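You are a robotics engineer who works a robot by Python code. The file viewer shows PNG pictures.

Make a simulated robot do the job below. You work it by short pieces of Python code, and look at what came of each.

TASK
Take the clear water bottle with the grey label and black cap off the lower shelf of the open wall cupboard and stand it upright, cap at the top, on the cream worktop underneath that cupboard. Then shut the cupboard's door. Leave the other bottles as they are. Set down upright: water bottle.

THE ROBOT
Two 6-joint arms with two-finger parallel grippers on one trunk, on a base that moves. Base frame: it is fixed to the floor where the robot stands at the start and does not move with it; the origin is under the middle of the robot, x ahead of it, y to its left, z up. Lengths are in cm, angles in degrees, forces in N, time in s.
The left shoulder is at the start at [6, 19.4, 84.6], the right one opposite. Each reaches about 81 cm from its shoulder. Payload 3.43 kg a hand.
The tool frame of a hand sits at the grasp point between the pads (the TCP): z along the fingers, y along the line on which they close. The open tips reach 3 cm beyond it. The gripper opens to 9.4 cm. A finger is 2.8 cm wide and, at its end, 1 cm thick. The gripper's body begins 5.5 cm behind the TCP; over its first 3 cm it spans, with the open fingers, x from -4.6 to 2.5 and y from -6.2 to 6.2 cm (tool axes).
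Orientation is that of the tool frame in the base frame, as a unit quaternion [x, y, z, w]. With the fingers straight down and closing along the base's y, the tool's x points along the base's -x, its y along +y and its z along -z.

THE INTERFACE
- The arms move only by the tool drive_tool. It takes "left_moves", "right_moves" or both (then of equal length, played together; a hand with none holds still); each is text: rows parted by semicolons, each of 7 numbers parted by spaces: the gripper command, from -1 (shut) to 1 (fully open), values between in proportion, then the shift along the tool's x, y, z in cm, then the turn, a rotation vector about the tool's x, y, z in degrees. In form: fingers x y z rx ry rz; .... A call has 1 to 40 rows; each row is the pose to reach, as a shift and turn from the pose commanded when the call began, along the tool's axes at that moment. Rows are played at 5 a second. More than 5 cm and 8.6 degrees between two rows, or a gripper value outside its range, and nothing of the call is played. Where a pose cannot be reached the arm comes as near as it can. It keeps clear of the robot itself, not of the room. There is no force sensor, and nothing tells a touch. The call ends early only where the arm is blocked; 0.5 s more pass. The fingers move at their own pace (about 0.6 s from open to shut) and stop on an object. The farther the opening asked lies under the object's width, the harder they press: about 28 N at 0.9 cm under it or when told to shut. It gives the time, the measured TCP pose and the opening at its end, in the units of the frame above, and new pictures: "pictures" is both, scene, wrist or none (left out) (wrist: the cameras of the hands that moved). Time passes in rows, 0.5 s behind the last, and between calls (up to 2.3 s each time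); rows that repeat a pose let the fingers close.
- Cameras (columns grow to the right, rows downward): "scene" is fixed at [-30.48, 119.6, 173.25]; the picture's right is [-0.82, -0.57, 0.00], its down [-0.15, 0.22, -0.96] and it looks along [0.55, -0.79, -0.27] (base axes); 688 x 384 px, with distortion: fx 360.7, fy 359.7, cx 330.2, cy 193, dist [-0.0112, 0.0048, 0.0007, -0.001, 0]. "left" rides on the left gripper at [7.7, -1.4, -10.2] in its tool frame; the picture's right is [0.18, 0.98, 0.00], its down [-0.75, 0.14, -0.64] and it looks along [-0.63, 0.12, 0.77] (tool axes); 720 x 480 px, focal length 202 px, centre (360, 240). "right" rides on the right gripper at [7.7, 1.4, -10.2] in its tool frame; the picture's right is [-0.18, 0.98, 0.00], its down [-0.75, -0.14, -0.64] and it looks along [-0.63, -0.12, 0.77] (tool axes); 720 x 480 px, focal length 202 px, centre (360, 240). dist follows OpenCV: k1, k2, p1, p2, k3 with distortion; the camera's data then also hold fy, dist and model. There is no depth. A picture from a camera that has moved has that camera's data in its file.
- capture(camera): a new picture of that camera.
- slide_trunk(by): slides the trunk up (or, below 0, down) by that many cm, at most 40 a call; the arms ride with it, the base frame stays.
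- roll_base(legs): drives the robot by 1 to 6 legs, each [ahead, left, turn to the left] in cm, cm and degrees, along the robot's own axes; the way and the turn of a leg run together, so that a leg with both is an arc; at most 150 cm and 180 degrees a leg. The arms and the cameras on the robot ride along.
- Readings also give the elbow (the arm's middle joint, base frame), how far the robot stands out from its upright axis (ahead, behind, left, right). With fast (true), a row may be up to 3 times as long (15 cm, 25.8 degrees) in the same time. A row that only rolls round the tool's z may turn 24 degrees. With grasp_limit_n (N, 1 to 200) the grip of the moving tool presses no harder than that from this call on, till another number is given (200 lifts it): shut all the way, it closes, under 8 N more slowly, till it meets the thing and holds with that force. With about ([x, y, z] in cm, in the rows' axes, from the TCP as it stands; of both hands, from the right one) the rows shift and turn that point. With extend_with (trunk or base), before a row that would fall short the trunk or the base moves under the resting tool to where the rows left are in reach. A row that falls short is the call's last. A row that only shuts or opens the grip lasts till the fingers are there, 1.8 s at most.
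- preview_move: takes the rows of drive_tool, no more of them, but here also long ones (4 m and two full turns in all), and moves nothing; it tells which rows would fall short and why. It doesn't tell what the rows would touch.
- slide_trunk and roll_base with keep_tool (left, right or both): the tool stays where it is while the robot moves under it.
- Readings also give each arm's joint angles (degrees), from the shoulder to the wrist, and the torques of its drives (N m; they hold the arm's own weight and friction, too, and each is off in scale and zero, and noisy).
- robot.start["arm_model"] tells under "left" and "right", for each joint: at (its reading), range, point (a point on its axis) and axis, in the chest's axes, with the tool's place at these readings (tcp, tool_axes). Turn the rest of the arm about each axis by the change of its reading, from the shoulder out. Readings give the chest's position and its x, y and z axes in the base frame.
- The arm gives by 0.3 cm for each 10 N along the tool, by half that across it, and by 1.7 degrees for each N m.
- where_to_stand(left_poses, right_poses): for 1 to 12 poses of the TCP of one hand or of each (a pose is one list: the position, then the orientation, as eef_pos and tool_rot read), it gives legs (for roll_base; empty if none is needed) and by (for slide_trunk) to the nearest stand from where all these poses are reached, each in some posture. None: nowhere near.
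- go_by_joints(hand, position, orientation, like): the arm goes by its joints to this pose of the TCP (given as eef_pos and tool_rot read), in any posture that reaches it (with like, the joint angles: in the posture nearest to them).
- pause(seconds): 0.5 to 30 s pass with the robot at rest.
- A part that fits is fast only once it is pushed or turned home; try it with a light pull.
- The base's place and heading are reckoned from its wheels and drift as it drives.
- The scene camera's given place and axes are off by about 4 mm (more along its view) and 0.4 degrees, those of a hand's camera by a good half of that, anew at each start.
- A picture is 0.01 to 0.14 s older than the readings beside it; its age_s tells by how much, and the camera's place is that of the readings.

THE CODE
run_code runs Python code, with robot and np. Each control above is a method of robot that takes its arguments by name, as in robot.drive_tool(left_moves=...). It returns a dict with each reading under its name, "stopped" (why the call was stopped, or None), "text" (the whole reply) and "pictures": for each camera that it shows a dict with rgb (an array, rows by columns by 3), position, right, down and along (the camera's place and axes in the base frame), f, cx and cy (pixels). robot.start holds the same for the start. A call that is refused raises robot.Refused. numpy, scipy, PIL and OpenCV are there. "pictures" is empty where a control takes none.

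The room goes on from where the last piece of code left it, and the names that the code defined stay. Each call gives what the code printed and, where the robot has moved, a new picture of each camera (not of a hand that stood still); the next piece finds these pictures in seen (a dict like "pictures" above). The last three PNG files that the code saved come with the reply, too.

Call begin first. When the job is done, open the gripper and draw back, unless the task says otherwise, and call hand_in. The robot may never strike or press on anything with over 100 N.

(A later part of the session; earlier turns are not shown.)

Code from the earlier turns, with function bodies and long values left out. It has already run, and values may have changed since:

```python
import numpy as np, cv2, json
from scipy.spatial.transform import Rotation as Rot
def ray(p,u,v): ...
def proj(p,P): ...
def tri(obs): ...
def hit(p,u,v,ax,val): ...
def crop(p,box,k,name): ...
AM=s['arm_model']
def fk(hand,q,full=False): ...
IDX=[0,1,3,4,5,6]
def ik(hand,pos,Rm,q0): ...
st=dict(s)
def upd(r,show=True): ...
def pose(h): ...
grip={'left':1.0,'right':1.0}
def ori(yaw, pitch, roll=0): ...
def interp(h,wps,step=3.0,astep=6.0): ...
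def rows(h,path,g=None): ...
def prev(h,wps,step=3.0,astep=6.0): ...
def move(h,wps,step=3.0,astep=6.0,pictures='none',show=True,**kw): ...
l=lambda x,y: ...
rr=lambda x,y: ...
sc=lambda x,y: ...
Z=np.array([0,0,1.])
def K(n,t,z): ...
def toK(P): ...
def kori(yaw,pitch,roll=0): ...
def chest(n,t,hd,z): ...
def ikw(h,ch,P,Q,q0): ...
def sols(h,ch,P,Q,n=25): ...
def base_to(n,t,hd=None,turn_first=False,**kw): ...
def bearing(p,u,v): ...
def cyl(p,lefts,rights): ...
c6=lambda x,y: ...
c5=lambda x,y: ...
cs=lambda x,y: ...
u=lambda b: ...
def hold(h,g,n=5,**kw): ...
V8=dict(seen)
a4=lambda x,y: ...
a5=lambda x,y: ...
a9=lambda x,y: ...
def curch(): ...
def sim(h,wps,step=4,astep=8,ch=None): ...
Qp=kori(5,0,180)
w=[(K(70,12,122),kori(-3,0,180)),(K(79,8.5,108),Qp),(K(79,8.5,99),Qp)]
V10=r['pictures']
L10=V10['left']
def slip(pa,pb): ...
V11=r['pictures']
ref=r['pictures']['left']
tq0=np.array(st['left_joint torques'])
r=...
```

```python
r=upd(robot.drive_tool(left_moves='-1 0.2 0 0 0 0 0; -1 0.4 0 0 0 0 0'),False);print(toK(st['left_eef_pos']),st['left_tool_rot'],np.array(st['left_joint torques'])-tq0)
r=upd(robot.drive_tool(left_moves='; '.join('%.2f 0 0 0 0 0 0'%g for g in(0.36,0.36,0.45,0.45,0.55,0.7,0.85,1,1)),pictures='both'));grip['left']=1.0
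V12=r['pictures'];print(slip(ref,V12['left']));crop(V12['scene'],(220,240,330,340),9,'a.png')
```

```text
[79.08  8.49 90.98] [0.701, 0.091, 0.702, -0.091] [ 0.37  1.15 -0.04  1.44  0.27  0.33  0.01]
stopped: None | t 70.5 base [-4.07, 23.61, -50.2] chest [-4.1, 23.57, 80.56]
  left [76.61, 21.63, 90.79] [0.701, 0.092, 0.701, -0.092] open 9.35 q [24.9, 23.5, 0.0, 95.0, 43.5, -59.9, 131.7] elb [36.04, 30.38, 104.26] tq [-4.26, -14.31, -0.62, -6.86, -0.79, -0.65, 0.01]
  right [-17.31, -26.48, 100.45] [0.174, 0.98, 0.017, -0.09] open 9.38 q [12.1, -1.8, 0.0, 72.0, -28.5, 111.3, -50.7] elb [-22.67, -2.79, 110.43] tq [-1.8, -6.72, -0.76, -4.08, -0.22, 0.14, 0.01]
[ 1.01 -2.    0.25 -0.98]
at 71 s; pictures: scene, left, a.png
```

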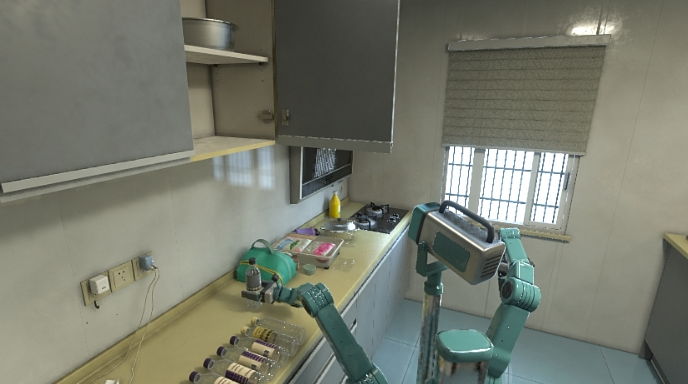

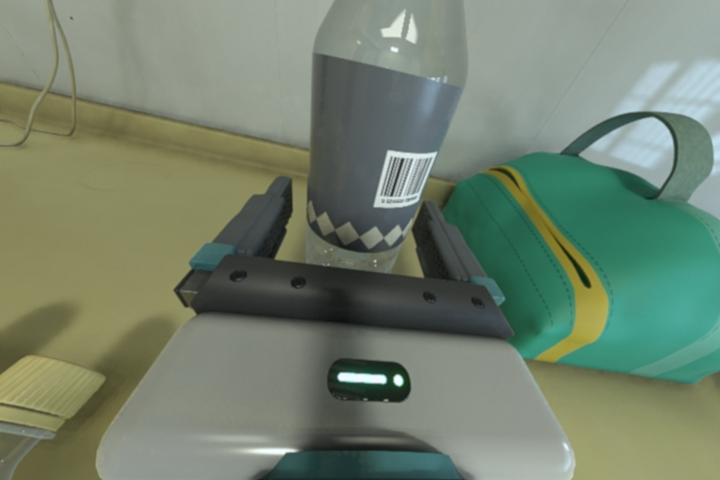

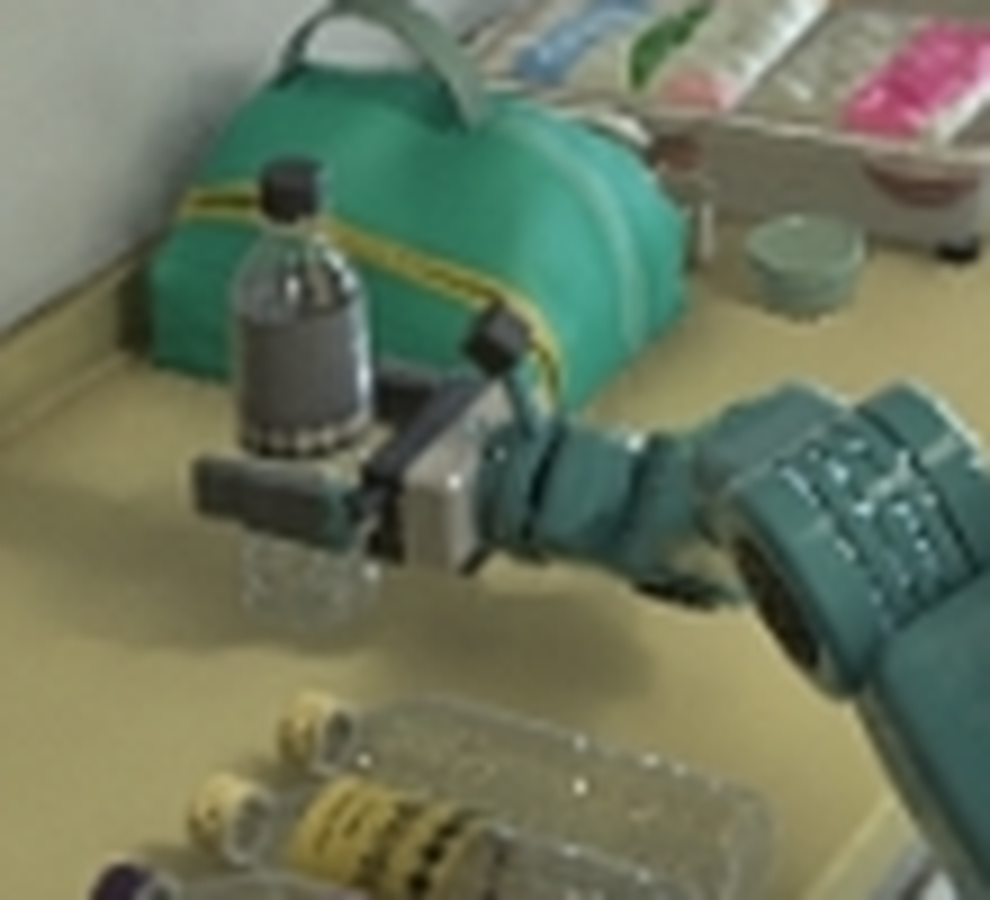

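```python
p,Q=pose('left');zp=Qp.apply([0,0,1])
r=move('left',[(p-5*zp+1*Z,Qp),(p-11*zp+4*Z,Qp)],1.0,show=False)
if not r['stopped']:
    r=move('left',[(p-14*zp+16*Z,Qp)],2.0,pictures='both')
print(toK(st['left_eef_pos']))
V13=r['pictures'];crop(V13['scene'],(190,220,370,384),6,'a.png')
```

```text
stopped: None | t 75.3 base [-4.07, 23.61, -50.2] chest [-4.08, 23.57, 80.56]
  left [63.13, 17.92, 106.69] [0.702, 0.088, 0.701, -0.088] open 9.35 q [0.9, 1.7, 0.0, 102.7, 64.1, -69.4, 104.8] elb [26.04, 34.98, 109.95] tq [-2.69, -7.7, -0.65, -6.78, -1.14, -0.18, 0.06]
  right [-17.29, -26.49, 100.44] [0.174, 0.98, 0.017, -0.09] open 9.38 q [12.1, -1.8, 0.0, 72.0, -28.5, 111.3, -50.7] elb [-22.67, -2.79, 110.43] tq [-1.77, -6.64, -0.75, -4.19, -0.22, 0.16, 0.0]
[ 65.25   7.03 106.69]
at 75 s; pictures: scene, left, a.png
```

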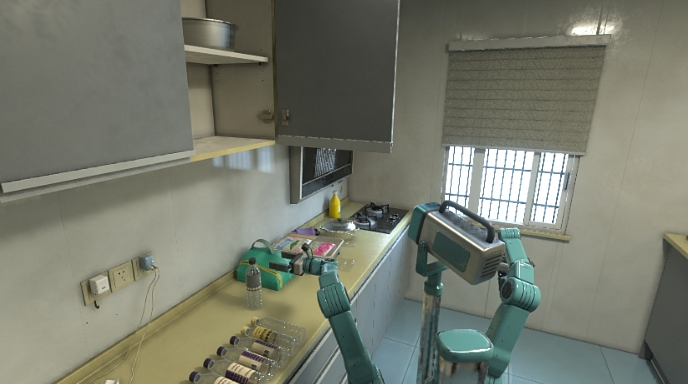

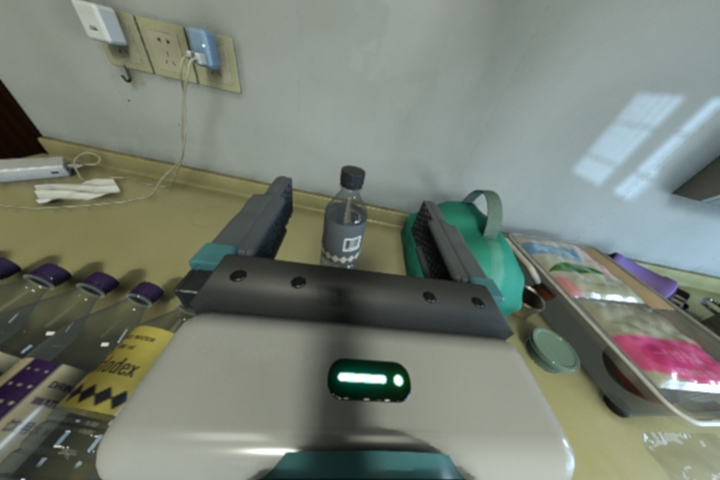

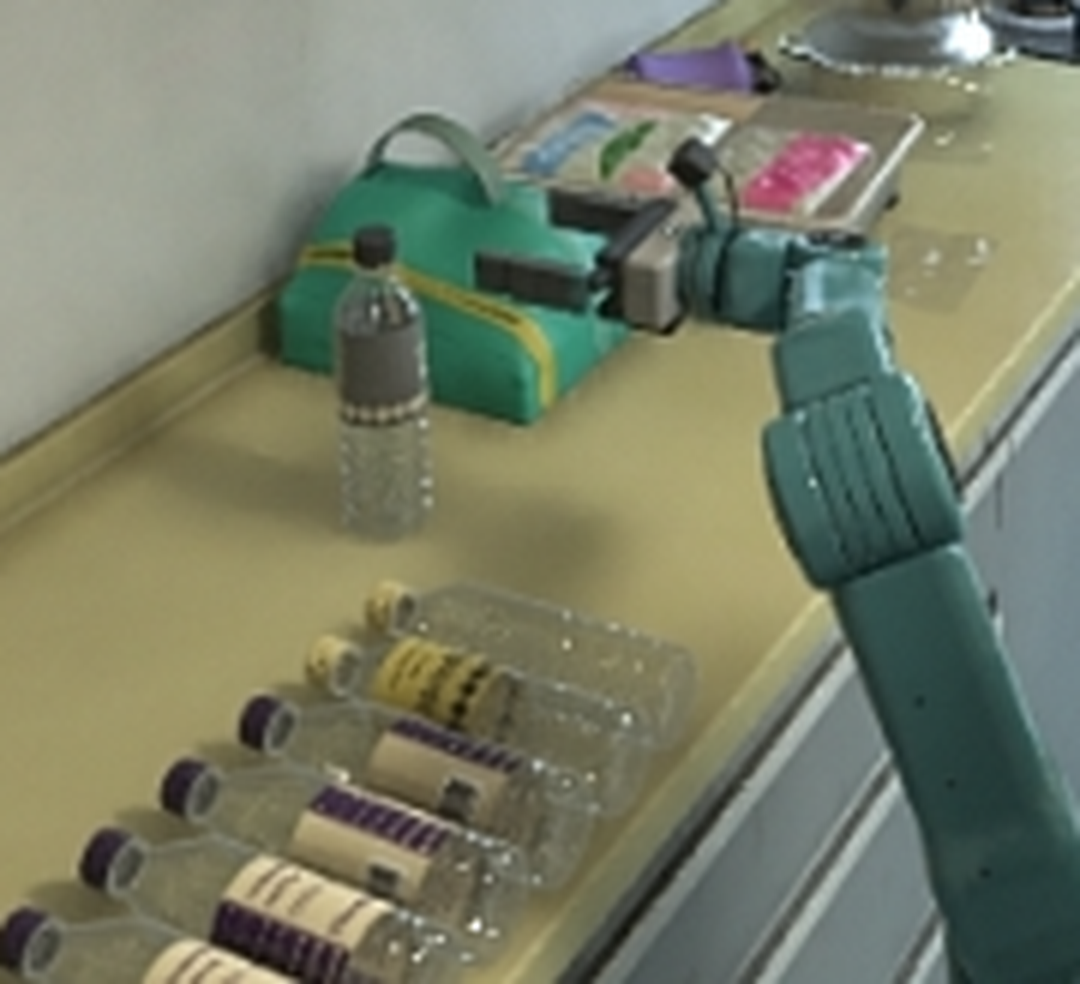

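```python
H=np.array([70.2,-2.3])
def door_pose(th,back=0,r_=33,z=161,pitch=20,y0=12,k=0.42):
    a=np.radians(th);d=np.array([-np.sin(a),np.cos(a)]);m=np.array([np.cos(a),np.sin(a)])
    tip=H+r_*d+(0.75-back)*m
    Q=kori(y0+k*th,pitch,180)
    return K(tip[0],tip[1],z)-3*Q.apply([0,0,1]),Q
for tc,hd in((-8,-60),(-14,-60),(-14,-30)):
    ch=chest(0,tc,hd,113);print(tc,hd)
    q=np.array([-30,0,0,100,70,-90,90.])
    for th,b in((90,8),(90,0),(75,0),(60,0),(45,0),(30,0),(15,0),(0,0)):
        P,Q=door_pose(th,b);q,e,pp=ikw('left',ch,P,Q,q);print(th,toK(P).round(0),q.round(0),'%.2f'%e,'elb',pp[3].round(0),'wr',pp[5].round(0))
```

```text
-8 -60
90 [ 35. -12. 160.] [ -41.   -2.    0.   78.   24. -115.   39.] 10.53 elb [ 29.  -1. 144.] wr [ 28. -24. 159.]
90 [ 35.  -4. 160.] [ -42.  -21.    0.   99.   21. -115.   37.] 9.50 elb [ 30.  10. 140.] wr [ 29. -14. 155.]
75 [ 36.   5. 160.] [ -56.  -35.    0.  108.   13. -115.   24.] 6.37 elb [ 34.  15. 135.] wr [ 27.  -6. 153.]
60 [ 40.  13. 160.] [-107.  -39.    0.  109.  -22. -115.  -24.] 0.39 elb [ 44.   4. 132.] wr [ 25.   2. 153.]
45 [ 45.  20. 160.] [-129.  -41.    0.  102.  -35. -101.  -35.] 4.94 elb [ 45.  -2. 133.] wr [ 28.   5. 155.]
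30 [ 52.  25. 160.] [-36. -58.   0.  90.  46. -70.  27.] 0.00 elb [ 27.  25. 126.] wr [ 34.  17. 153.]
15 [ 60.  29. 160.] [-53. -57.   0.  73.  43. -62.   9.] 0.00 elb [ 35.  22. 125.] wr [ 41.  23. 153.]
0 [ 68.  30. 160.] [-66. -49.   0.  47.  47. -50. -10.] 0.00 elb [ 39.  18. 128.] wr [ 49.  26. 153.]
-14 -60
90 [ 35. -12. 160.] [ -41.  -17.    0.   96.   22. -115.   38.] 9.89 elb [ 30.   2. 141.] wr [ 29. -23. 156.]
90 [ 35.  -4. 160.] [ -47.  -30.    0.  105.   15. -115.   29.] 8.07 elb [ 32.   8. 137.] wr [ 28. -15. 154.]
75 [ 36.   5. 160.] [-101.  -37.    0.  110.  -22. -115.  -23.] 3.08 elb [ 43.   0. 133.] wr [ 23.  -5. 153.]
60 [ 40.  13. 160.] [-129.  -38.    0.  106.  -38. -103.  -42.] 2.25 elb [ 44.  -8. 134.] wr [ 24.  -1. 154.]
45 [ 45.  20. 160.] [-129.  -39.    0.   97.  -39.  -98.  -35.] 10.03 elb [ 44.  -8. 134.] wr [ 29.  -1. 156.]
30 [ 52.  25. 160.] [-34. -60.   0.  81.  51. -61.  18.] 0.00 elb [ 26.  19. 126.] wr [ 34.  17. 153.]
15 [ 60.  29. 160.] [-48. -55.   0.  59.  54. -53.  -1.] 0.00 elb [ 33.  17. 127.] wr [ 41.  23. 153.]
0 [ 68.  30. 160.] [-60. -37.   0.  13.  74. -40. -38.] 0.65 elb [ 35.   9. 134.] wr [ 49.  26. 152.]
-14 -30
90 [ 35. -12. 160.] [ -54.    9.    0.   81.   43. -115.   56.] 5.83 elb [ 21.   1. 144.] wr [ 25. -25. 156.]
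90 [ 35.  -4. 160.] [ -53.   -7.    0.   96.   42. -115.   57.] 4.56 elb [ 20.  10. 143.] wr [ 25. -16. 154.]
75 [ 36.   5. 160.] [ -57.  -21.    0.  107.   43. -115.   54.] 0.13 elb [ 20.  17. 140.] wr [ 23.  -8. 153.]
60 [ 40.  13. 160.] [-47. -34.   0. 108.  48. -94.  55.] 0.00 elb [ 16.  22. 136.] wr [ 24.   2. 153.]
45 [ 45.  20. 160.] [ 10. -38.   0. 102.  63. -40.  80.] 0.00 elb [  4.  14. 140.] wr [ 28.  10. 153.]
30 [ 52.  25. 160.] [ 49. -26.   0.  89.  -5.  -9. 172.] 0.26 elb [ 10.   6. 144.] wr [ 34.  17. 153.]
15 [ 60.  29. 160.] [ 47. -10.   0.  72.  -5.  -6. 172.] 3.05 elb [ 18.   9. 144.] wr [ 42.  20. 153.]
0 [ 68.  30. 160.] [ 55.  11.   0.  39.  73.  18. 102.] 0.00 elb [ 29.  13. 139.] wr [ 49.  26. 153.]
at 75 s; pictures: none, as the robot has not moved
```

```python
import time,itertools
seq=[(0,0),(15,0),(30,0),(45,0),(60,0),(75,0),(90,0),(90,7)]
def evalarc(h,ch,q0,roll,pitch=25,y0=12,k=0.42,r_=33,verbose=False):
    rg=np.array(AM[h]['range'])[IDX];q=np.array(q0,float);qs=[];ez=0
    for th,b in seq:
        P,Q=door_pose(th,b,r_=r_,pitch=pitch,y0=y0,k=k);Q=Q*Rot.from_euler('z',roll-180,degrees=True)
        q,e,pp=ikw(h,ch,P,Q,q)
        if verbose: print(th,toK(P).round(0),q.round(0),'%.2f'%e,'elb',pp[3].round(0),'wr',pp[5].round(0))
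        if e>.05: return None
        qs.append(q[IDX]);ez=max(ez,pp[3][2])
    qs=np.array(qs);mar=np.minimum(qs-rg[:,0],rg[:,1]-qs).min()
    return mar,np.abs(np.diff(qs,axis=0)).max(),qs[0,2],np.abs(qs[:,4]).min(),ez
t0=time.time();res=[]
for h,stands in(('left',[(n,t,hd) for n in(-6,0,3) for t in(-25,-15,-5,5) for hd in(0,-25,-50)]),('right',[(n,t,hd) for n in(0,3) for t in(20,30,40) for hd in(0,25,50)])):
    for sd in stands:
        ch=chest(*sd,115)
        for q0 in([0,10,0,50,90,-40,60],[0,10,0,50,-90,40,-60],[0,10,0,50,90,40,60],[0,10,0,50,-90,-40,-60]):
            o=evalarc(h,ch,q0,180)
            if o: res.append((h,sd,q0[4:],np.round(o,0)))
    print(time.time()-t0)
for x in sorted(res,key=lambda x:-(min(x[3][0],25)-x[3][1]*.5))[:25]: print(x)
```

```text
18.4461886882782
28.589489936828613
('left', (0, -5, 0), [90, -40, 60], array([  2.,  31.,  44.,  11., 147.]))
('left', (0, -5, 0), [90, 40, 60], array([  2.,  31.,  44.,  11., 147.]))
('left', (0, -5, 0), [-90, 40, -60], array([  1.,  31.,  44.,  11., 147.]))
('left', (0, -5, 0), [-90, -40, -60], array([  1.,  31.,  44.,  11., 147.]))
('right', (3, 20, 25), [90, -40, 60], array([ 11.,  72.,  68.,  26., 146.]))
('right', (3, 20, 25), [90, 40, 60], array([ 11.,  72.,  68.,  26., 146.]))
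at 75 s; pictures: none, as the robot has not moved
```

```python
t0=time.time();res=[]
for h,stands in(('left',[(n,t,hd) for n in(0,3) for t in(-15,-5) for hd in(0,15,-15)]),('right',[(n,t,hd) for n in(0,3) for t in(15,25,35) for hd in(0,20,40)])):
    for sd in stands:
        ch=chest(*sd,115)
        for roll in(0,90,-90):
          for q0 in([0,10,0,50,90,-40,0],[0,10,0,50,-90,40,0]):
            o=evalarc(h,ch,q0,roll,y0=18,k=0.32)
            if o: res.append((h,sd,roll,q0[4:],np.round(o,0)))
    print(time.time()-t0)
for x in sorted(res,key=lambda x:-(min(x[4][0],25)-x[4][1]*.5))[:25]: print(x)
for roll in (0,90,-90): print(roll,toK(kori(0,0,roll).apply([1,0,0])))
```

```text
13.189842700958252
32.626248598098755
('right', (0, 35, 0), 0, [90, -40, 0], array([ 15.,  34.,  45.,   9., 146.]))
('right', (0, 35, 0), 0, [-90, 40, 0], array([ 15.,  34.,  45.,   9., 146.]))
('right', (3, 25, 0), 0, [90, -40, 0], array([ 19.,  58.,  45.,  16., 146.]))
('right', (3, 35, 0), 0, [90, -40, 0], array([ 10.,  40.,  59.,  15., 146.]))
('right', (3, 35, 0), 0, [-90, 40, 0], array([ 10.,  40.,  59.,  15., 146.]))
('left', (3, -5, 15), 0, [90, -40, 0], array([  9.,  40.,  29.,  13., 147.]))
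('left', (3, -5, 15), 0, [-90, 40, 0], array([  9.,  40.,  29.,  13., 147.]))
('left', (3, -5, 15), 90, [-90, 40, 0], array([  9.,  40.,  29.,  13., 147.]))
('left', (3, -5, 15), -90, [90, -40, 0], array([  9.,  40.,  29.,  13., 147.]))
('left', (3, -5, 15), -90, [-90, 40, 0], array([  9.,  40.,  29.,  13., 147.]))
('left', (0, -5, 0), 0, [90, -40, 0], array([  3.,  31.,  44.,  17., 147.]))
('left', (0, -5, 0), 0, [-90, 40, 0], array([  3.,  31.,  44.,  17., 147.]))
('left', (0, -5, 0), 90, [-90, 40, 0], array([  3.,  31.,  44.,  17., 147.]))
('left', (0, -5, 0), -90, [90, -40, 0], array([  3.,  31.,  44.,  17., 147.]))
('right', (3, 15, 20), 0, [-90, 40, 0], array([ 19.,  67.,  55.,  14., 146.]))
('right', (3, 15, 20), 90, [90, -40, 0], array([ 19.,  67.,  55.,  14., 146.]))
('right', (3, 15, 20), 90, [-90, 40, 0], array([ 19.,  67.,  55.,  14., 146.]))
('right', (3, 15, 20), -90, [-90, 40, 0], array([ 19.,  67.,  55.,  14., 146.]))
('left', (3, -15, 0), 0, [90, -40, 0], array([  0.,  32.,  42.,   8., 147.]))
('left', (3, -15, 0), 0, [-90, 40, 0], array([  0.,  32.,  42.,   8., 147.]))
('left', (3, -15, 0), -90, [90, -40, 0], array([  0.,  32.,  42.,   8., 147.]))
('left', (3, -15, 0), -90, [-90, 40, 0], array([  0.,  32.,  42.,   8., 147.]))
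('right', (0, 25, 0), 0, [90, -40, 0], array([ 16.,  72.,  18.,   8., 146.]))
('right', (3, 15, 20), 0, [90, -40, 0], array([ 13.,  67.,  55.,  14., 146.]))
('right', (3, 35, 40), 90, [90, -40, 0], array([ 16.,  78.,  90.,  15., 145.]))
0 [ 0.  0. -1.]
90 [-0.  1. -0.]
-90 [ 0. -1. -0.]
at 75 s; pictures: none, as the robot has not moved
```

```python
for sd in((0,35,0),(1,32,0),(2,35,0)):
  for pitch,y0,k in((25,18,.32),(32,15,.36)):
    print(sd,pitch,evalarc('right',chest(*sd,115),[0,10,0,50,90,-40,0],0,pitch=pitch,y0=y0,k=k,verbose=True))
```

```text
0 [ 68.  30. 160.] [-25.  36.   0.  45.  -5.  -9. -15.] 0.00 elb [ 26.  16. 140.] wr [ 51.  24. 151.]
15 [ 60.  29. 160.] [-26.  17.   0.  75. -11. -19.  -8.] 0.00 elb [ 17.  11. 145.] wr [ 43.  22. 151.]
30 [ 52.  25. 160.] [-25.   1.   0.  93. -26. -21.   9.] 0.00 elb [ 10.   6. 145.] wr [ 35.  17. 151.]
45 [ 45.  20. 160.] [-17. -13.   0. 102. -58. -24.  43.] 0.00 elb [  3.   4. 145.] wr [ 29.  10. 151.]
60 [ 40.  13. 160.] [  1. -21.   0. 103. -81. -43.  73.] 0.00 elb [ -2.   5. 144.] wr [ 25.   2. 151.]
75 [ 36.   5. 160.] [ 29. -19.   0.  95. -83. -73.  87.] 0.00 elb [ -0.   8. 146.] wr [ 23.  -7. 151.]
90 [ 35.  -4. 160.] [ 48.  -7.   0.  77. -78. -95.  98.] 0.00 elb [  6.   5. 145.] wr [ 23. -17. 151.]
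90 [ 35. -11. 160.] [  56.    6.    0.   57.  -73. -100.  107.] 0.00 elb [ 10.  -0. 143.] wr [ 23. -24. 151.]
(0, 35, 0) 25 (np.float64(14.628893244698219), np.float64(34.23204475952689), np.float64(45.43356985935366), np.float64(9.469113604718109), np.float64(145.51950137312457))
0 [ 68.  30. 159.] [-25.  38.   0.  49.  -2. -22. -19.] 0.00 elb [ 26.  16. 140.] wr [ 52.  26. 149.]
15 [ 60.  29. 159.] [-26.  19.   0.  78.  -7. -31. -13.] 0.00 elb [ 18.  11. 144.] wr [ 44.  23. 149.]
30 [ 52.  26. 159.] [-24.   3.   0.  96. -18. -32.  -0.] 0.00 elb [ 11.   7. 145.] wr [ 36.  18. 149.]
45 [ 45.  20. 159.] [-17. -11.   0. 106. -40. -33.  25.] 0.00 elb [  3.   4. 145.] wr [ 30.  11. 149.]
60 [ 40.  13. 159.] [  1. -21.   0. 108. -66. -47.  58.] 0.00 elb [ -2.   5. 144.] wr [ 26.   3. 149.]
75 [ 37.   5. 159.] [ 27. -20.   0. 101. -74. -74.  79.] 0.00 elb [ -1.   8. 145.] wr [ 24.  -6. 149.]
90 [ 35.  -3. 159.] [ 46.  -8.   0.  83. -72. -95.  92.] 0.00 elb [  5.   5. 145.] wr [ 24. -16. 149.]
90 [ 35. -10. 159.] [  55.    4.    0.   66.  -68. -100.  101.] 0.00 elb [  9.   1. 143.] wr [ 24. -23. 149.]
(0, 35, 0) 32 (np.float64(14.963637453531533), np.float64(33.126689483494225), np.float64(48.747029294333565), np.float64(21.6943700517201), np.float64(145.4645408111819))
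0 [ 68.  30. 160.] [-28.  37.   0.  47.  13. -12. -33.] 0.00 elb [ 26.  14. 141.] wr [ 51.  24. 151.]
15 [ 60.  29. 160.] [-30.  18.   0.  76.   2. -20. -21.] 0.00 elb [ 18.   9. 145.] wr [ 43.  22. 151.]
30 [ 52.  25. 160.] [-30.   2.   0.  94. -11. -21.  -7.] 0.00 elb [ 11.   4. 146.] wr [ 35.  17. 151.]
45 [ 45.  20. 160.] [-24. -13.   0. 104. -43. -20.  27.] 0.00 elb [  4.   0. 144.] wr [ 29.  10. 151.]
60 [ 40.  13. 160.] [ -8. -23.   0. 106. -79. -35.  68.] 0.00 elb [ -2.   1. 143.] wr [ 25.   2. 151.]
75 [ 36.   5. 160.] [ 22. -24.   0. 100. -84. -67.  85.] 0.00 elb [ -2.   5. 145.] wr [ 23.  -7. 151.]
90 [ 35.  -4. 160.] [ 45. -13.   0.  84. -79. -92.  95.] 0.00 elb [  4.   4. 146.] wr [ 23. -17. 151.]
90 [ 35. -11. 160.] [  55.   -2.    0.   68.  -75. -100.  103.] 0.00 elb [  9.  -0. 144.] wr [ 23. -24. 151.]
(1, 32, 0) 25 (np.float64(14.906657776244614), np.float64(41.42278714375429), np.float64(47.057216939937064), np.float64(11.64730106300166), np.float64(145.7941488307324))
0 [ 68.  30. 159.] [-28.  38.   0.  50.   6. -23. -28.] 0.00 elb [ 27.  15. 140.] wr [ 52.  26. 149.]
15 [ 60.  29. 159.] [-30.  20.   0.  79.  -0. -32. -20.] 0.00 elb [ 19.   9. 144.] wr [ 44.  23. 149.]
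30 [ 52.  26. 159.] [-29.   4.   0.  97.  -9. -33. -10.] 0.00 elb [ 12.   4. 146.] wr [ 36.  18. 149.]
45 [ 45.  20. 159.] [-24. -11.   0. 108. -29. -31.  13.] 0.00 elb [  4.   1. 145.] wr [ 30.  11. 149.]
60 [ 40.  13. 159.] [ -7. -22.   0. 111. -61. -40.  51.] 0.00 elb [ -2.   1. 144.] wr [ 26.   3. 149.]
75 [ 37.   5. 159.] [ 21. -24.   0. 106. -74. -68.  76.] 0.00 elb [ -2.   5. 145.] wr [ 24.  -6. 149.]
90 [ 35.  -3. 159.] [ 43. -13.   0.  91. -73. -92.  90.] 0.00 elb [  4.   4. 146.] wr [ 24. -16. 149.]
90 [ 35. -10. 159.] [  53.   -3.    0.   75.  -69. -100.   98.] 0.00 elb [  8.   0. 145.] wr [ 24. -23. 149.]
(1, 32, 0) 32 (np.float64(15.258207293201082), np.float64(38.175034669780885), np.float64(49.89966084842484), np.float64(23.49784183424599), np.float64(145.79858829095136))
0 [ 68.  30. 160.] [-26.  31.   0.  55.   1. -13. -21.] 0.00 elb [ 26.  15. 142.] wr [ 51.  24. 151.]
15 [ 60.  29. 160.] [-27.  13.   0.  80.  -6. -20. -13.] 0.00 elb [ 18.  10. 145.] wr [ 43.  22. 151.]
30 [ 52.  25. 160.] [-26.  -2.   0.  96. -22. -20.   4.] 0.00 elb [ 10.   6. 145.] wr [ 35.  17. 151.]
45 [ 45.  20. 160.] [-19. -16.   0. 105. -57. -23.  42.] 0.00 elb [  3.   3. 144.] wr [ 29.  10. 151.]
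60 [ 40.  13. 160.] [  1. -25.   0. 105. -83. -43.  75.] 0.00 elb [ -2.   5. 144.] wr [ 25.   2. 151.]
75 [ 36.   5. 160.] [ 32. -22.   0.  97. -82. -76.  88.] 0.00 elb [  0.   9. 146.] wr [ 23.  -7. 151.]
90 [ 35.  -4. 160.] [ 51.  -9.   0.  79. -76. -98.  99.] 0.00 elb [  7.   6. 146.] wr [ 23. -17. 151.]
90 [ 35. -11. 160.] [  60.    3.    0.   60.  -72. -103.  107.] 0.00 elb [ 11.   0. 143.] wr [ 23. -24. 151.]
(2, 35, 0) 25 (np.float64(11.658032558729118), np.float64(37.858980374964055), np.float64(54.660028693602264), np.float64(13.388476482555065), np.float64(145.53812480112265))
0 [ 68.  30. 159.] [-26.  33.   0.  58.   0. -25. -22.] 0.00 elb [ 26.  15. 141.] wr [ 52.  26. 149.]
15 [ 60.  29. 159.] [-27.  15.   0.  83.  -5. -32. -15.] 0.00 elb [ 18.  10. 145.] wr [ 44.  23. 149.]
30 [ 52.  26. 159.] [-26.  -0.   0. 100. -15. -32.  -3.] 0.00 elb [ 11.   6. 145.] wr [ 36.  18. 149.]
45 [ 45.  20. 159.] [-18. -15.   0. 109. -39. -32.  24.] 0.00 elb [  3.   3. 144.] wr [ 30.  11. 149.]
60 [ 40.  13. 159.] [  1. -24.   0. 110. -67. -46.  60.] 0.00 elb [ -2.   5. 144.] wr [ 26.   3. 149.]
75 [ 37.   5. 159.] [ 30. -23.   0. 103. -74. -76.  81.] 0.00 elb [  0.   9. 145.] wr [ 24.  -6. 149.]
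90 [ 35.  -3. 159.] [ 49. -10.   0.  86. -71. -98.  94.] 0.00 elb [  7.   6. 146.] wr [ 24. -16. 149.]
90 [ 35. -10. 159.] [  58.    1.    0.   68.  -67. -103.  102.] 0.00 elb [ 10.   1. 144.] wr [ 24. -23. 149.]
(2, 35, 0) 32 (np.float64(12.057957669305267), np.float64(36.08524721880689), np.float64(57.55780551375712), np.float64(25.48799305264031), np.float64(145.61781731295423))
at 75 s; pictures: none, as the robot has not moved
```

```python
for sd in((1,34,0),(1,31,0)):
  for pitch,y0,k in((26,16,.44),):
    print(sd,pitch,evalarc('right',chest(*sd,115),[0,10,0,50,90,-40,0],0,pitch=pitch,y0=y0,k=k,verbose=True))
w=[(K(58,9,115),kori(-12,0,180)),(K(53,10,117),kori(-35,0,180))]
sim('left',w);prev('left',w,2.5)
```

```text
0 [ 68.  30. 160.] [-27.  35.   0.  50.  11. -14. -32.] 0.00 elb [ 26.  15. 141.] wr [ 51.  25. 151.]
15 [ 60.  29. 160.] [-28.  16.   0.  78.  -5. -21. -14.] 0.00 elb [ 18.  10. 145.] wr [ 43.  22. 151.]
30 [ 52.  25. 160.] [-26.   0.   0.  94. -26. -22.   9.] 0.00 elb [ 10.   5. 145.] wr [ 36.  16. 151.]
45 [ 45.  20. 160.] [-17. -13.   0. 103. -60. -27.  46.] 0.00 elb [  3.   3. 145.] wr [ 30.   9. 151.]
60 [ 40.  13. 160.] [  3. -21.   0. 103. -81. -49.  75.] 0.00 elb [ -1.   4. 144.] wr [ 26.   1. 151.]
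75 [ 37.   5. 160.] [ 29. -17.   0.  94. -82. -80.  89.] 0.00 elb [  2.   7. 146.] wr [ 25.  -9. 151.]
90 [ 36.  -4. 160.] [  47.   -4.    0.   74.  -76. -101.  102.] 0.00 elb [  8.   3. 145.] wr [ 25. -19. 151.]
90 [ 36. -11. 160.] [  55.    9.    0.   52.  -70. -106.  112.] 0.00 elb [ 12.  -3. 142.] wr [ 25. -26. 151.]
(1, 34, 0) 26 (np.float64(9.089942102610337), np.float64(37.56977942224047), np.float64(50.2158595308283), np.float64(14.460370965257649), np.float64(145.58222028804408))
0 [ 68.  30. 160.] [-30.  38.   0.  46.  21. -15. -43.] 0.00 elb [ 27.  14. 140.] wr [ 51.  25. 151.]
15 [ 60.  29. 160.] [-31.  19.   0.  76.   4. -22. -23.] 0.00 elb [ 19.   8. 145.] wr [ 43.  22. 151.]
30 [ 52.  25. 160.] [-30.   3.   0.  94. -14. -22.  -3.] 0.00 elb [ 11.   3. 146.] wr [ 36.  16. 151.]
45 [ 45.  20. 160.] [-23. -11.   0. 104. -49. -24.  34.] 0.00 elb [  4.  -0. 145.] wr [ 30.   9. 151.]
60 [ 40.  13. 160.] [ -6. -21.   0. 105. -79. -41.  70.] 0.00 elb [ -1.   0. 144.] wr [ 26.   1. 151.]
75 [ 37.   5. 160.] [ 22. -20.   0.  98. -83. -73.  87.] 0.00 elb [ -0.   4. 145.] wr [ 25.  -9. 151.]
90 [ 36.  -4. 160.] [ 42.  -8.   0.  80. -78. -98.  98.] 0.00 elb [  6.   1. 145.] wr [ 25. -19. 151.]
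90 [ 36. -11. 160.] [  52.    3.    0.   63.  -73. -105.  107.] 0.00 elb [ 10.  -3. 143.] wr [ 25. -26. 151.]
(1, 31, 0) 26 (np.float64(10.393280724663512), np.float64(37.32941732017078), np.float64(46.308302984778706), np.float64(14.74236086811029), np.float64(145.60591015084725))
[ 63.   8. 109.] [ -2.  -5.   0. 106.  66. -65. 100.] 0.00 elb [ 30.  33. 111.] wr [ 42.   8. 109.]
[ 60.   8. 112.] [ -6. -11.   0. 106.  68. -61.  93.] 0.00 elb [ 28.  36. 110.] wr [ 40.  11. 112.]
[ 58.   9. 115.] [-11. -16.   0. 106.  73. -58.  86.] 0.00 elb [ 27.  39. 110.] wr [ 38.  13. 115.]
[ 56.   9. 116.] [-11. -21.   0. 108.  76. -50.  81.] 0.00 elb [ 26.  42. 109.] wr [ 37.  16. 116.]
[ 55.  10. 116.] [-11. -26.   0. 109.  81. -41.  75.] 0.00 elb [ 25.  44. 108.] wr [ 36.  19. 116.]
[ 53.  10. 117.] [ -9. -30.   0. 109.  91. -33.  65.] 0.00 elb [ 24.  45. 107.] wr [ 36.  22. 117.]
9 every row is in reach
at 75 s; pictures: scene
```

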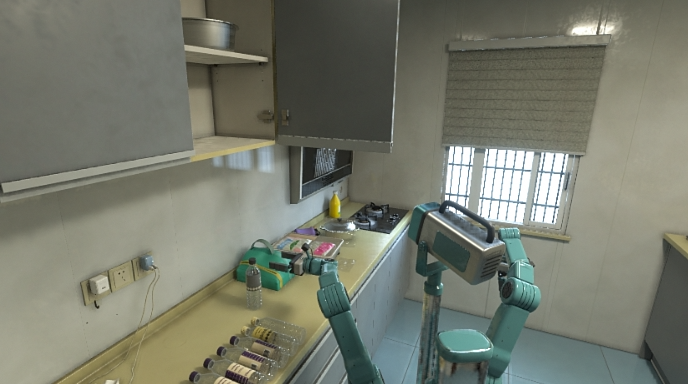

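```python
r=move('left',w,2.5)
if not r['stopped']: r=base_to(1.5,33,0,turn_first=True)
```

```text
stopped: None | t 77.6 base [-4.07, 23.61, -50.2] chest [-4.08, 23.55, 80.56]
  left [50.46, 18.71, 116.94] [0.689, -0.155, 0.691, 0.153] open 9.35 q [-9.9, -29.9, 0.0, 109.6, 90.2, -33.3, 65.8] elb [15.78, 48.95, 107.57] tq [-0.88, 0.63, -0.57, -6.95, -0.66, 0.65, 0.01]
  right [-17.29, -26.52, 100.43] [0.174, 0.98, 0.017, -0.09] open 9.38 q [12.1, -1.8, 0.0, 72.0, -28.5, 111.3, -50.7] elb [-22.67, -2.79, 110.43] tq [-1.78, -6.98, -0.73, -3.99, -0.22, 0.14, 0.01]
[[0.0, 0.0, 59.900000000000006], [1.533778867661924, 9.041789319982607, 0.0]]
stopped: None | t 86.7 base [-3.83, 32.86, 9.0] chest [-4.22, 32.65, 80.47]
  left [27.87, 77.13, 116.98] [0.675, 0.209, 0.676, -0.21] open 9.35 q [-9.9, -29.9, 0.0, 109.6, 90.1, -33.4, 65.9] elb [-15.31, 62.8, 107.27] tq [-0.63, 0.53, -0.64, -6.95, -0.6, 0.67, -0.02]
  right [32.21, -4.19, 100.34] [-0.334, 0.938, -0.03, -0.085] open 9.38 q [12.0, -1.8, 0.0, 72.0, -28.5, 111.3, -50.7] elb [9.02, 3.72, 110.33] tq [-1.37, -6.89, -0.76, -3.96, -0.25, 0.06, -0.03]
[ 1.34 32.89 80.47] -0.6999999999999993
at 87 s; pictures: scene, right, left
```

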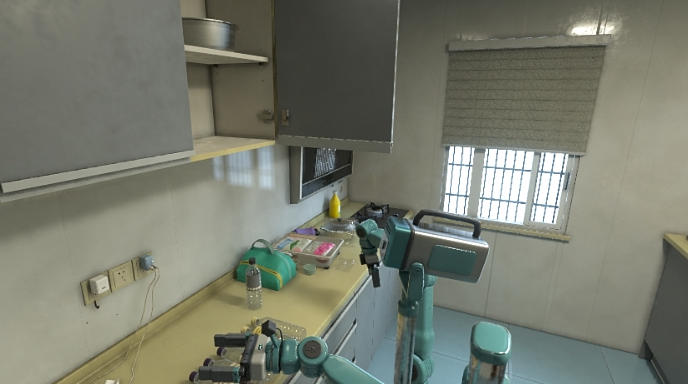

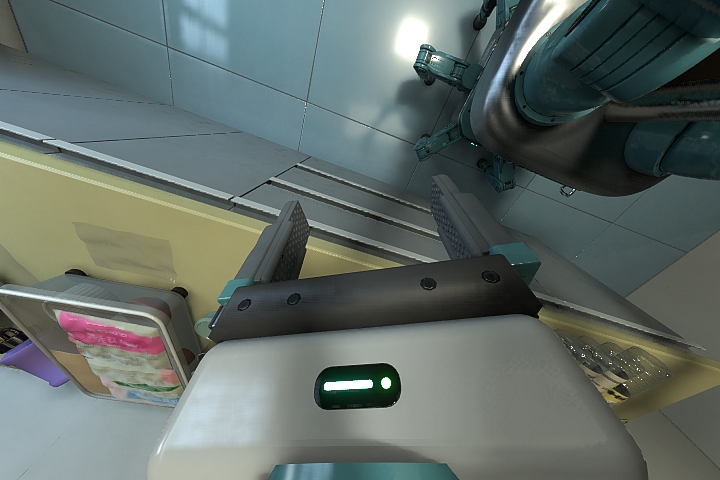

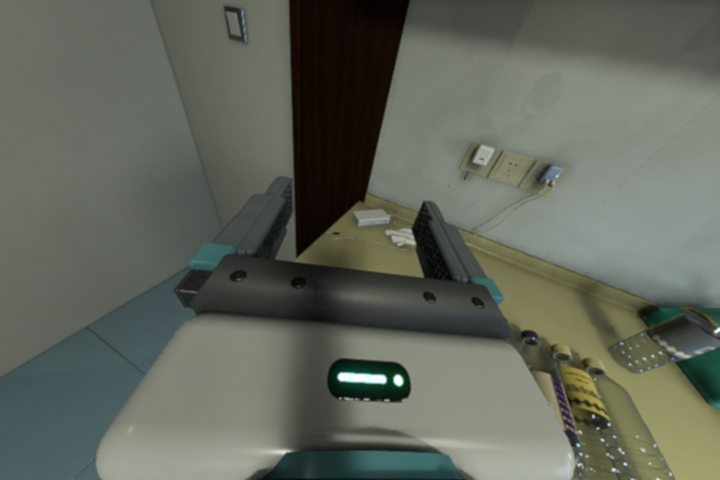

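```python
def dpose(th,b=0,r_=33,z=161):
    P,Q=door_pose(th,b,r_=r_,z=z,pitch=26,y0=16,k=.44);return P,Q*Rot.from_euler('z',180,degrees=True)
r=hold('right',-1,4,grasp_limit_n=20)
dz=115.3-st['chest position'][2]
P,Q=dpose(90,9);P=P-dz*Z
q,e,pp=ikw('right',curch(),P,Q,[55,9,0,52,-70,-106,112]);print(q,e,toK(P))
q0=np.array(st['right_joint angles']);c,Rc=curch()
for f in np.linspace(0,1,7): print(toK(c+Rc.apply(fk('right',q0+f*(q-q0))[0])))
try:
    r=upd(robot.go_by_joints(hand='right',position=list(P),orientation=list(Q.as_quat()),like=list(q)))
except robot.Refused as ex: print(ex)
```

```text
stopped: None | t 90.3 base [-3.83, 32.86, 9.0] chest [-4.22, 32.66, 80.47]
  left [27.88, 77.15, 116.97] [0.675, 0.209, 0.676, -0.209] open 9.35 q [-9.9, -29.9, 0.0, 109.6, 90.1, -33.4, 65.9] elb [-15.31, 62.8, 107.27] tq [-0.86, 0.29, -0.7, -7.18, -0.62, 0.65, -0.01]
  right [32.21, -4.17, 100.34] [-0.334, 0.938, -0.03, -0.085] open 0.0 q [12.0, -1.8, 0.0, 72.0, -28.5, 111.3, -50.7] elb [9.02, 3.72, 110.33] tq [-1.81, -6.58, -0.73, -4.07, -0.23, 0.14, 0.01]
[  55.12   11.03    0.     49.77  -69.4  -106.5   113.04] 3.360372305393662e-13 [ 35.68 -12.77 124.85]
[ 30.91  -9.46 100.39]
[ 40.3  -20.32 102.6 ]
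[ 45.79 -29.05 111.25]
[ 47.25 -31.61 121.99]
[ 45.82 -27.44 129.56]
[ 42.14 -19.63 130.47]
[ 35.68 -12.77 124.85]
stopped: None | t 95.3 base [-3.83, 32.86, 9.0] chest [-4.19, 32.66, 80.47]
  left [27.91, 77.14, 116.96] [0.675, 0.21, 0.675, -0.21] open 9.35 q [-9.9, -29.9, 0.0, 109.6, 90.1, -33.4, 65.9] elb [-15.31, 62.8, 107.27] tq [-1.0, 0.55, -0.81, -7.05, -0.65, 0.6, 0.01]
  right [37.38, -6.62, 124.85] [-0.286, 0.446, 0.458, 0.714] open 0.0 q [55.3, 10.7, 0.0, 50.6, -69.3, -106.9, 112.7] elb [13.17, -2.27, 106.71] tq [-2.11, -11.87, -0.74, -4.48, 0.91, 0.47, 0.03]
at 95 s; pictures: scene, right, left
```

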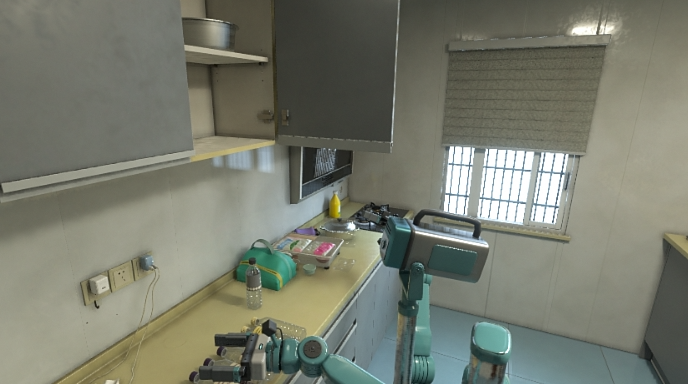

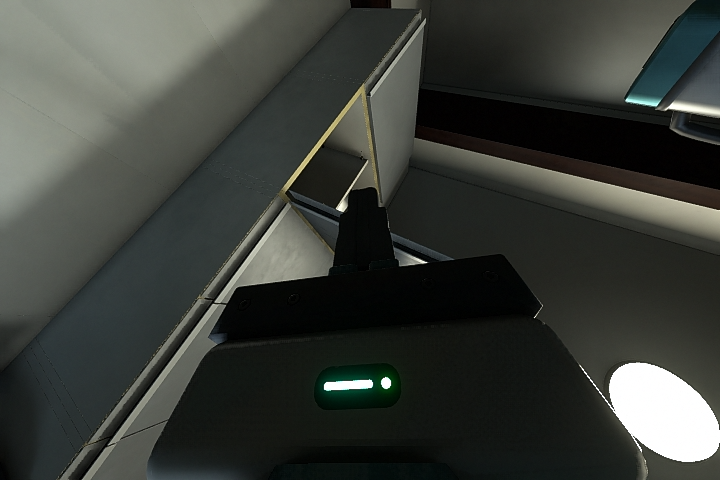

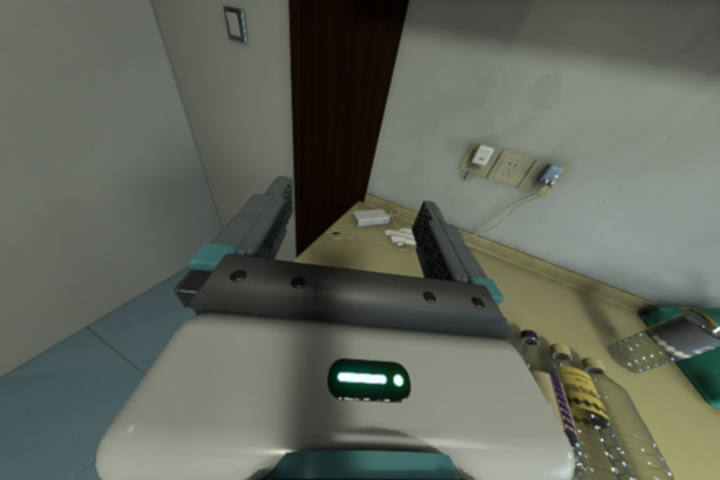

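```python
V14=dict(seen);R14=V14['right']
print('outL',toK(hit(R14,364,85,2,153.3)),'outR',toK(hit(R14,283,191,2,153.3)),'door bottom',toK(hit(R14,440,253,2,152.7)))
r=upd(robot.slide_trunk(by=21))
```

```text
outL [ 71.79  43.68 153.3 ] outR [ 71.46  -1.31 153.3 ] door bottom [ 29.91  -0.44 152.7 ]
stopped: None | t 98.5 base [-3.83, 32.86, 9.0] chest [-3.97, 32.57, 101.45]
  left [27.82, 77.11, 137.77] [0.675, 0.21, 0.675, -0.21] open 9.35 q [-9.9, -29.8, 0.0, 109.5, 90.4, -33.4, 65.7] elb [-15.66, 62.81, 128.36] tq [-1.23, 0.63, -0.66, -7.37, -0.55, 0.55, -0.06]
  right [37.36, -6.51, 145.82] [-0.286, 0.445, 0.458, 0.714] open 0.0 q [55.3, 10.7, 0.0, 50.4, -69.3, -106.7, 112.8] elb [13.05, -2.27, 127.35] tq [-2.09, -11.77, -0.73, -4.43, 0.92, 0.48, 0.05]
at 99 s; pictures: scene, right, left
```

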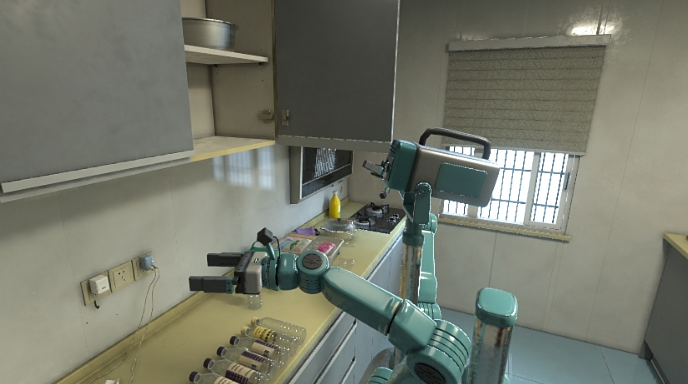

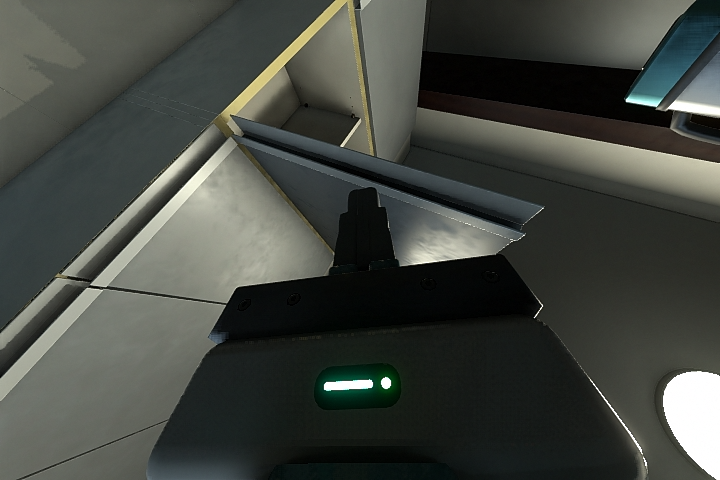

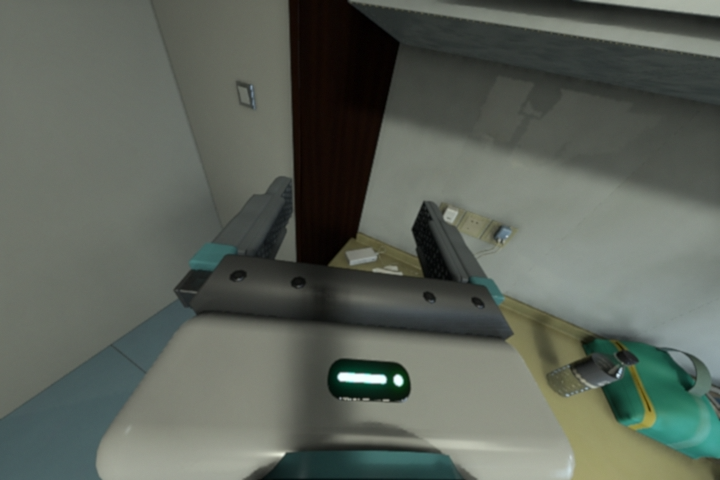

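```python
V15=dict(seen);R15=V15['right']
r=upd(robot.slide_trunk(by=13.9));print(toK(st['right_eef_pos']))
R16=robot.capture(camera='right')['pictures']['right']
crop(R15,(200,90,560,270),4,'a.png')
```

```text
stopped: None | t 100.8 base [-3.83, 32.86, 9.0] chest [-3.98, 32.61, 115.27]
  left [27.94, 77.08, 151.73] [0.675, 0.209, 0.675, -0.21] open 9.35 q [-10.0, -29.8, 0.0, 109.5, 90.3, -33.5, 65.7] elb [-15.76, 62.79, 141.88] tq [-1.15, 0.78, -0.79, -7.38, -0.52, 0.57, -0.05]
  right [37.41, -6.62, 159.69] [-0.286, 0.446, 0.457, 0.715] open 0.0 q [55.2, 10.8, 0.0, 50.1, -69.2, -106.7, 113.0] elb [13.05, -2.22, 141.22] tq [-2.03, -11.82, -0.75, -4.46, 0.9, 0.51, 0.05]
[ 35.76 -12.83 159.69]
at 101 s; pictures: scene, right, left, a.png
```

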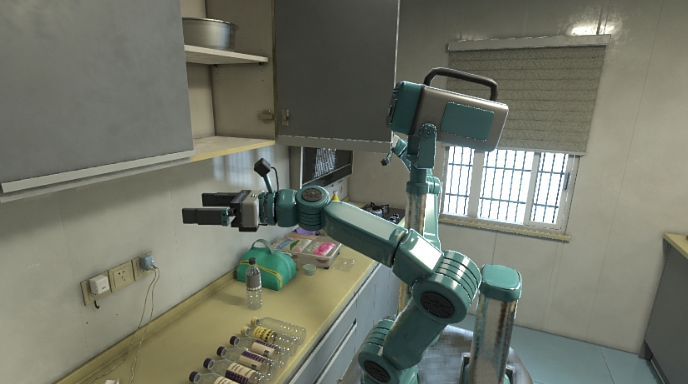

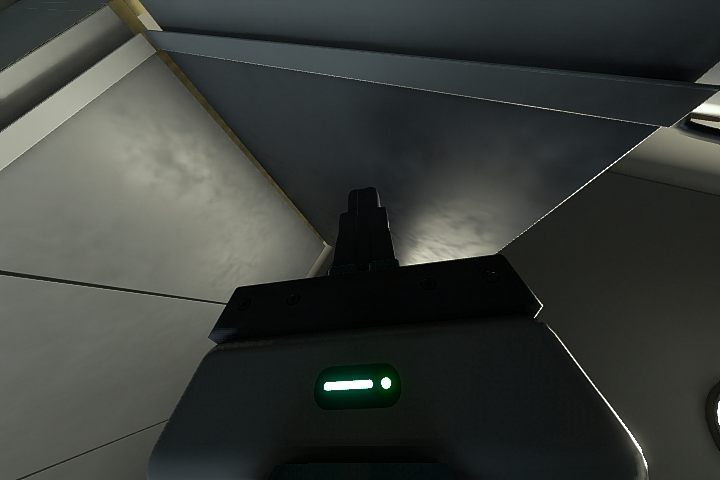

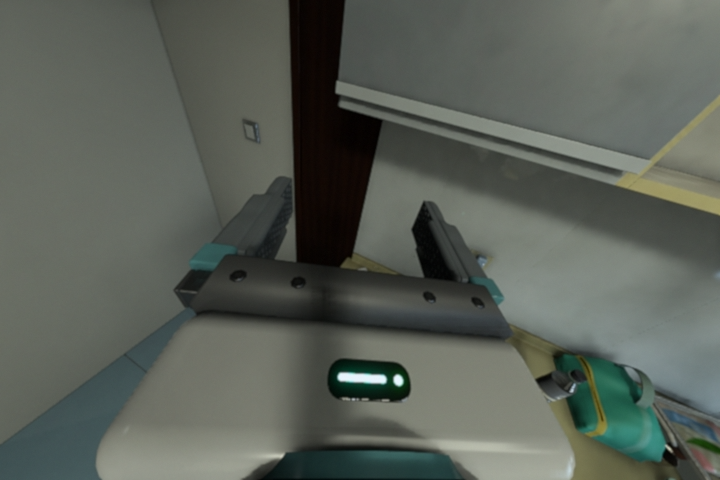

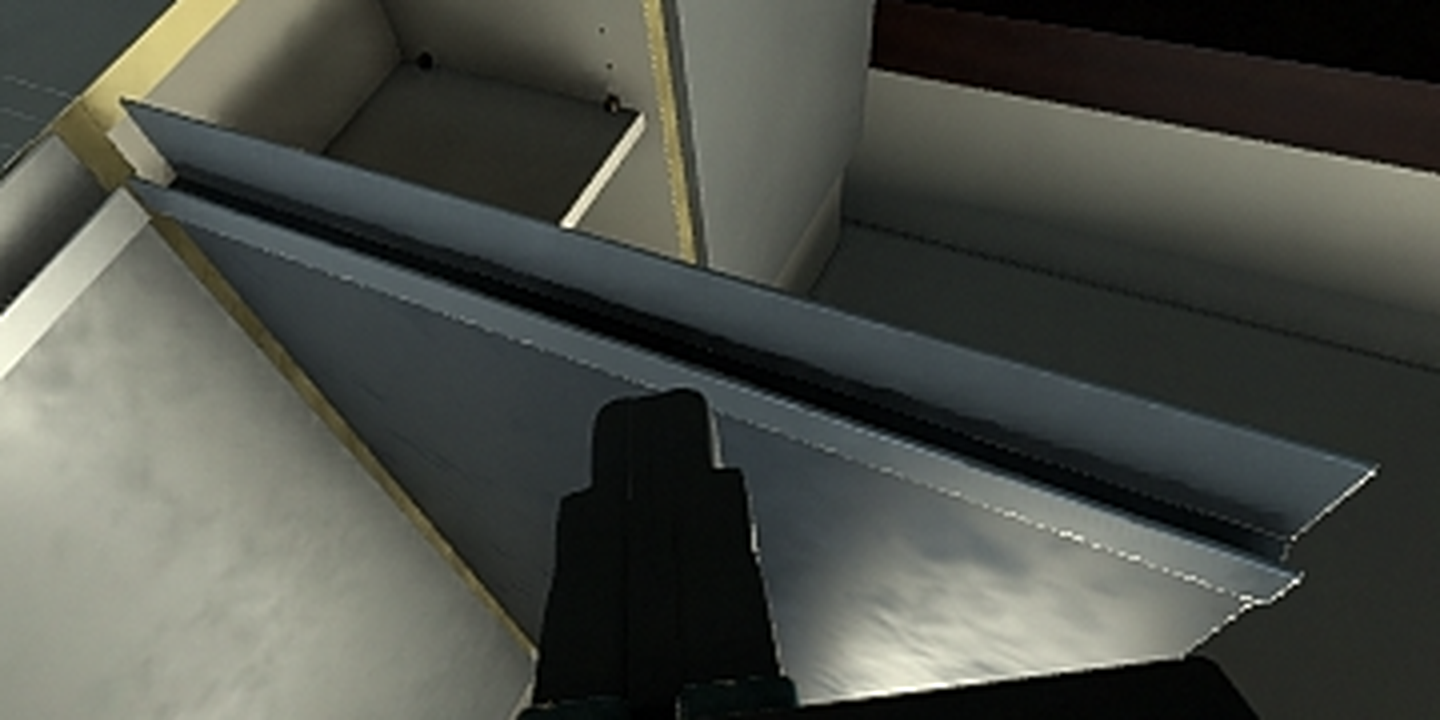

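```python
V16=dict(seen);R16=V16['right']
c=lambda x,y:(R15,200+x/4-.5,90+y/4-.5)
for nm,obs in dict(free_liptop=[c(1270,601),(R16,669,127)],free_face=[c(1253,603),(R16,660,126)],neigh_liptop=[c(152,216),(R16,157,51)],neigh_lipbot=[c(122,188),(R16,140,33)],
   top=[c(535,655),(R16,328,245)],gap=[(R15,105,288),(R16,0,273)]).items():
    P,e=tri(obs);print(nm,toK(P),e)
print('neigh lip',toK(hit(R16,0,168,2,157.3)),toK(hit(R15,0,400,2,157.3)),toK(hit(R15,105,288,2,157.3)))
w=[dpose(90,0)]+[dpose(th) for th in range(85,59,-5)]
prev('right',w,1.5)
```

```text
free_liptop [ 23.61  -1.91 157.89] [0.07 0.07]
free_face [ 24.07  -2.27 157.69] [0.1 0.1]
neigh_liptop [ 70.08  -2.83 157.64] [0.11 0.11]
neigh_lipbot [ 69.92  -3.06 155.87] [0.07 0.07]
top [ 86.6    4.18 256.05] [0.24 0.24]
gap [ 92.78 -41.86 171.57] [0.02 0.02]
neigh lip [ 69.05 -22.47 157.3 ] [ 69.23 -47.54 157.3 ] [ 69.1  -32.22 157.3 ]
19 every row is in reach
at 101 s; pictures: scene
```

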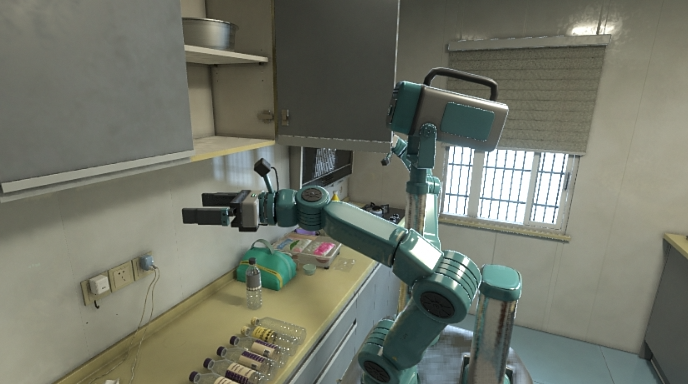

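```python
r=move('right',[dpose(90,2.5)],1.5,show=False);print(st['right_joint torques'])
r=move('right',[dpose(90,0)]+[dpose(th) for th in range(88,59,-2)],0.7,pictures='both');print(toK(st['right_eef_pos']),toK(dpose(60)[0]))
```

```text
[-1.0, -9.97, -0.77, -4.31, 0.86, 0.17, 0.05]
stopped: None | t 109.7 base [-3.83, 32.86, 9.0] chest [-4.03, 32.61, 115.27]
  left [27.78, 77.14, 151.8] [0.676, 0.209, 0.675, -0.209] open 9.35 q [-10.1, -29.8, 0.0, 109.4, 90.4, -33.6, 65.6] elb [-15.76, 62.79, 141.88] tq [-0.73, 0.46, -0.7, -7.19, -0.63, 0.64, 0.01]
  right [37.17, 19.6, 159.6] [-0.231, 0.475, 0.374, 0.762] open 0.0 q [-0.9, -21.4, 0.0, 105.2, -79.6, -46.8, 72.7] elb [-1.55, 2.68, 144.2] tq [-0.39, -2.66, -0.8, -5.4, 0.62, -0.44, 0.06]
[ 39.94  13.06 159.6 ] [ 40.01  13.03 159.68]
at 110 s; pictures: scene, right, left
```

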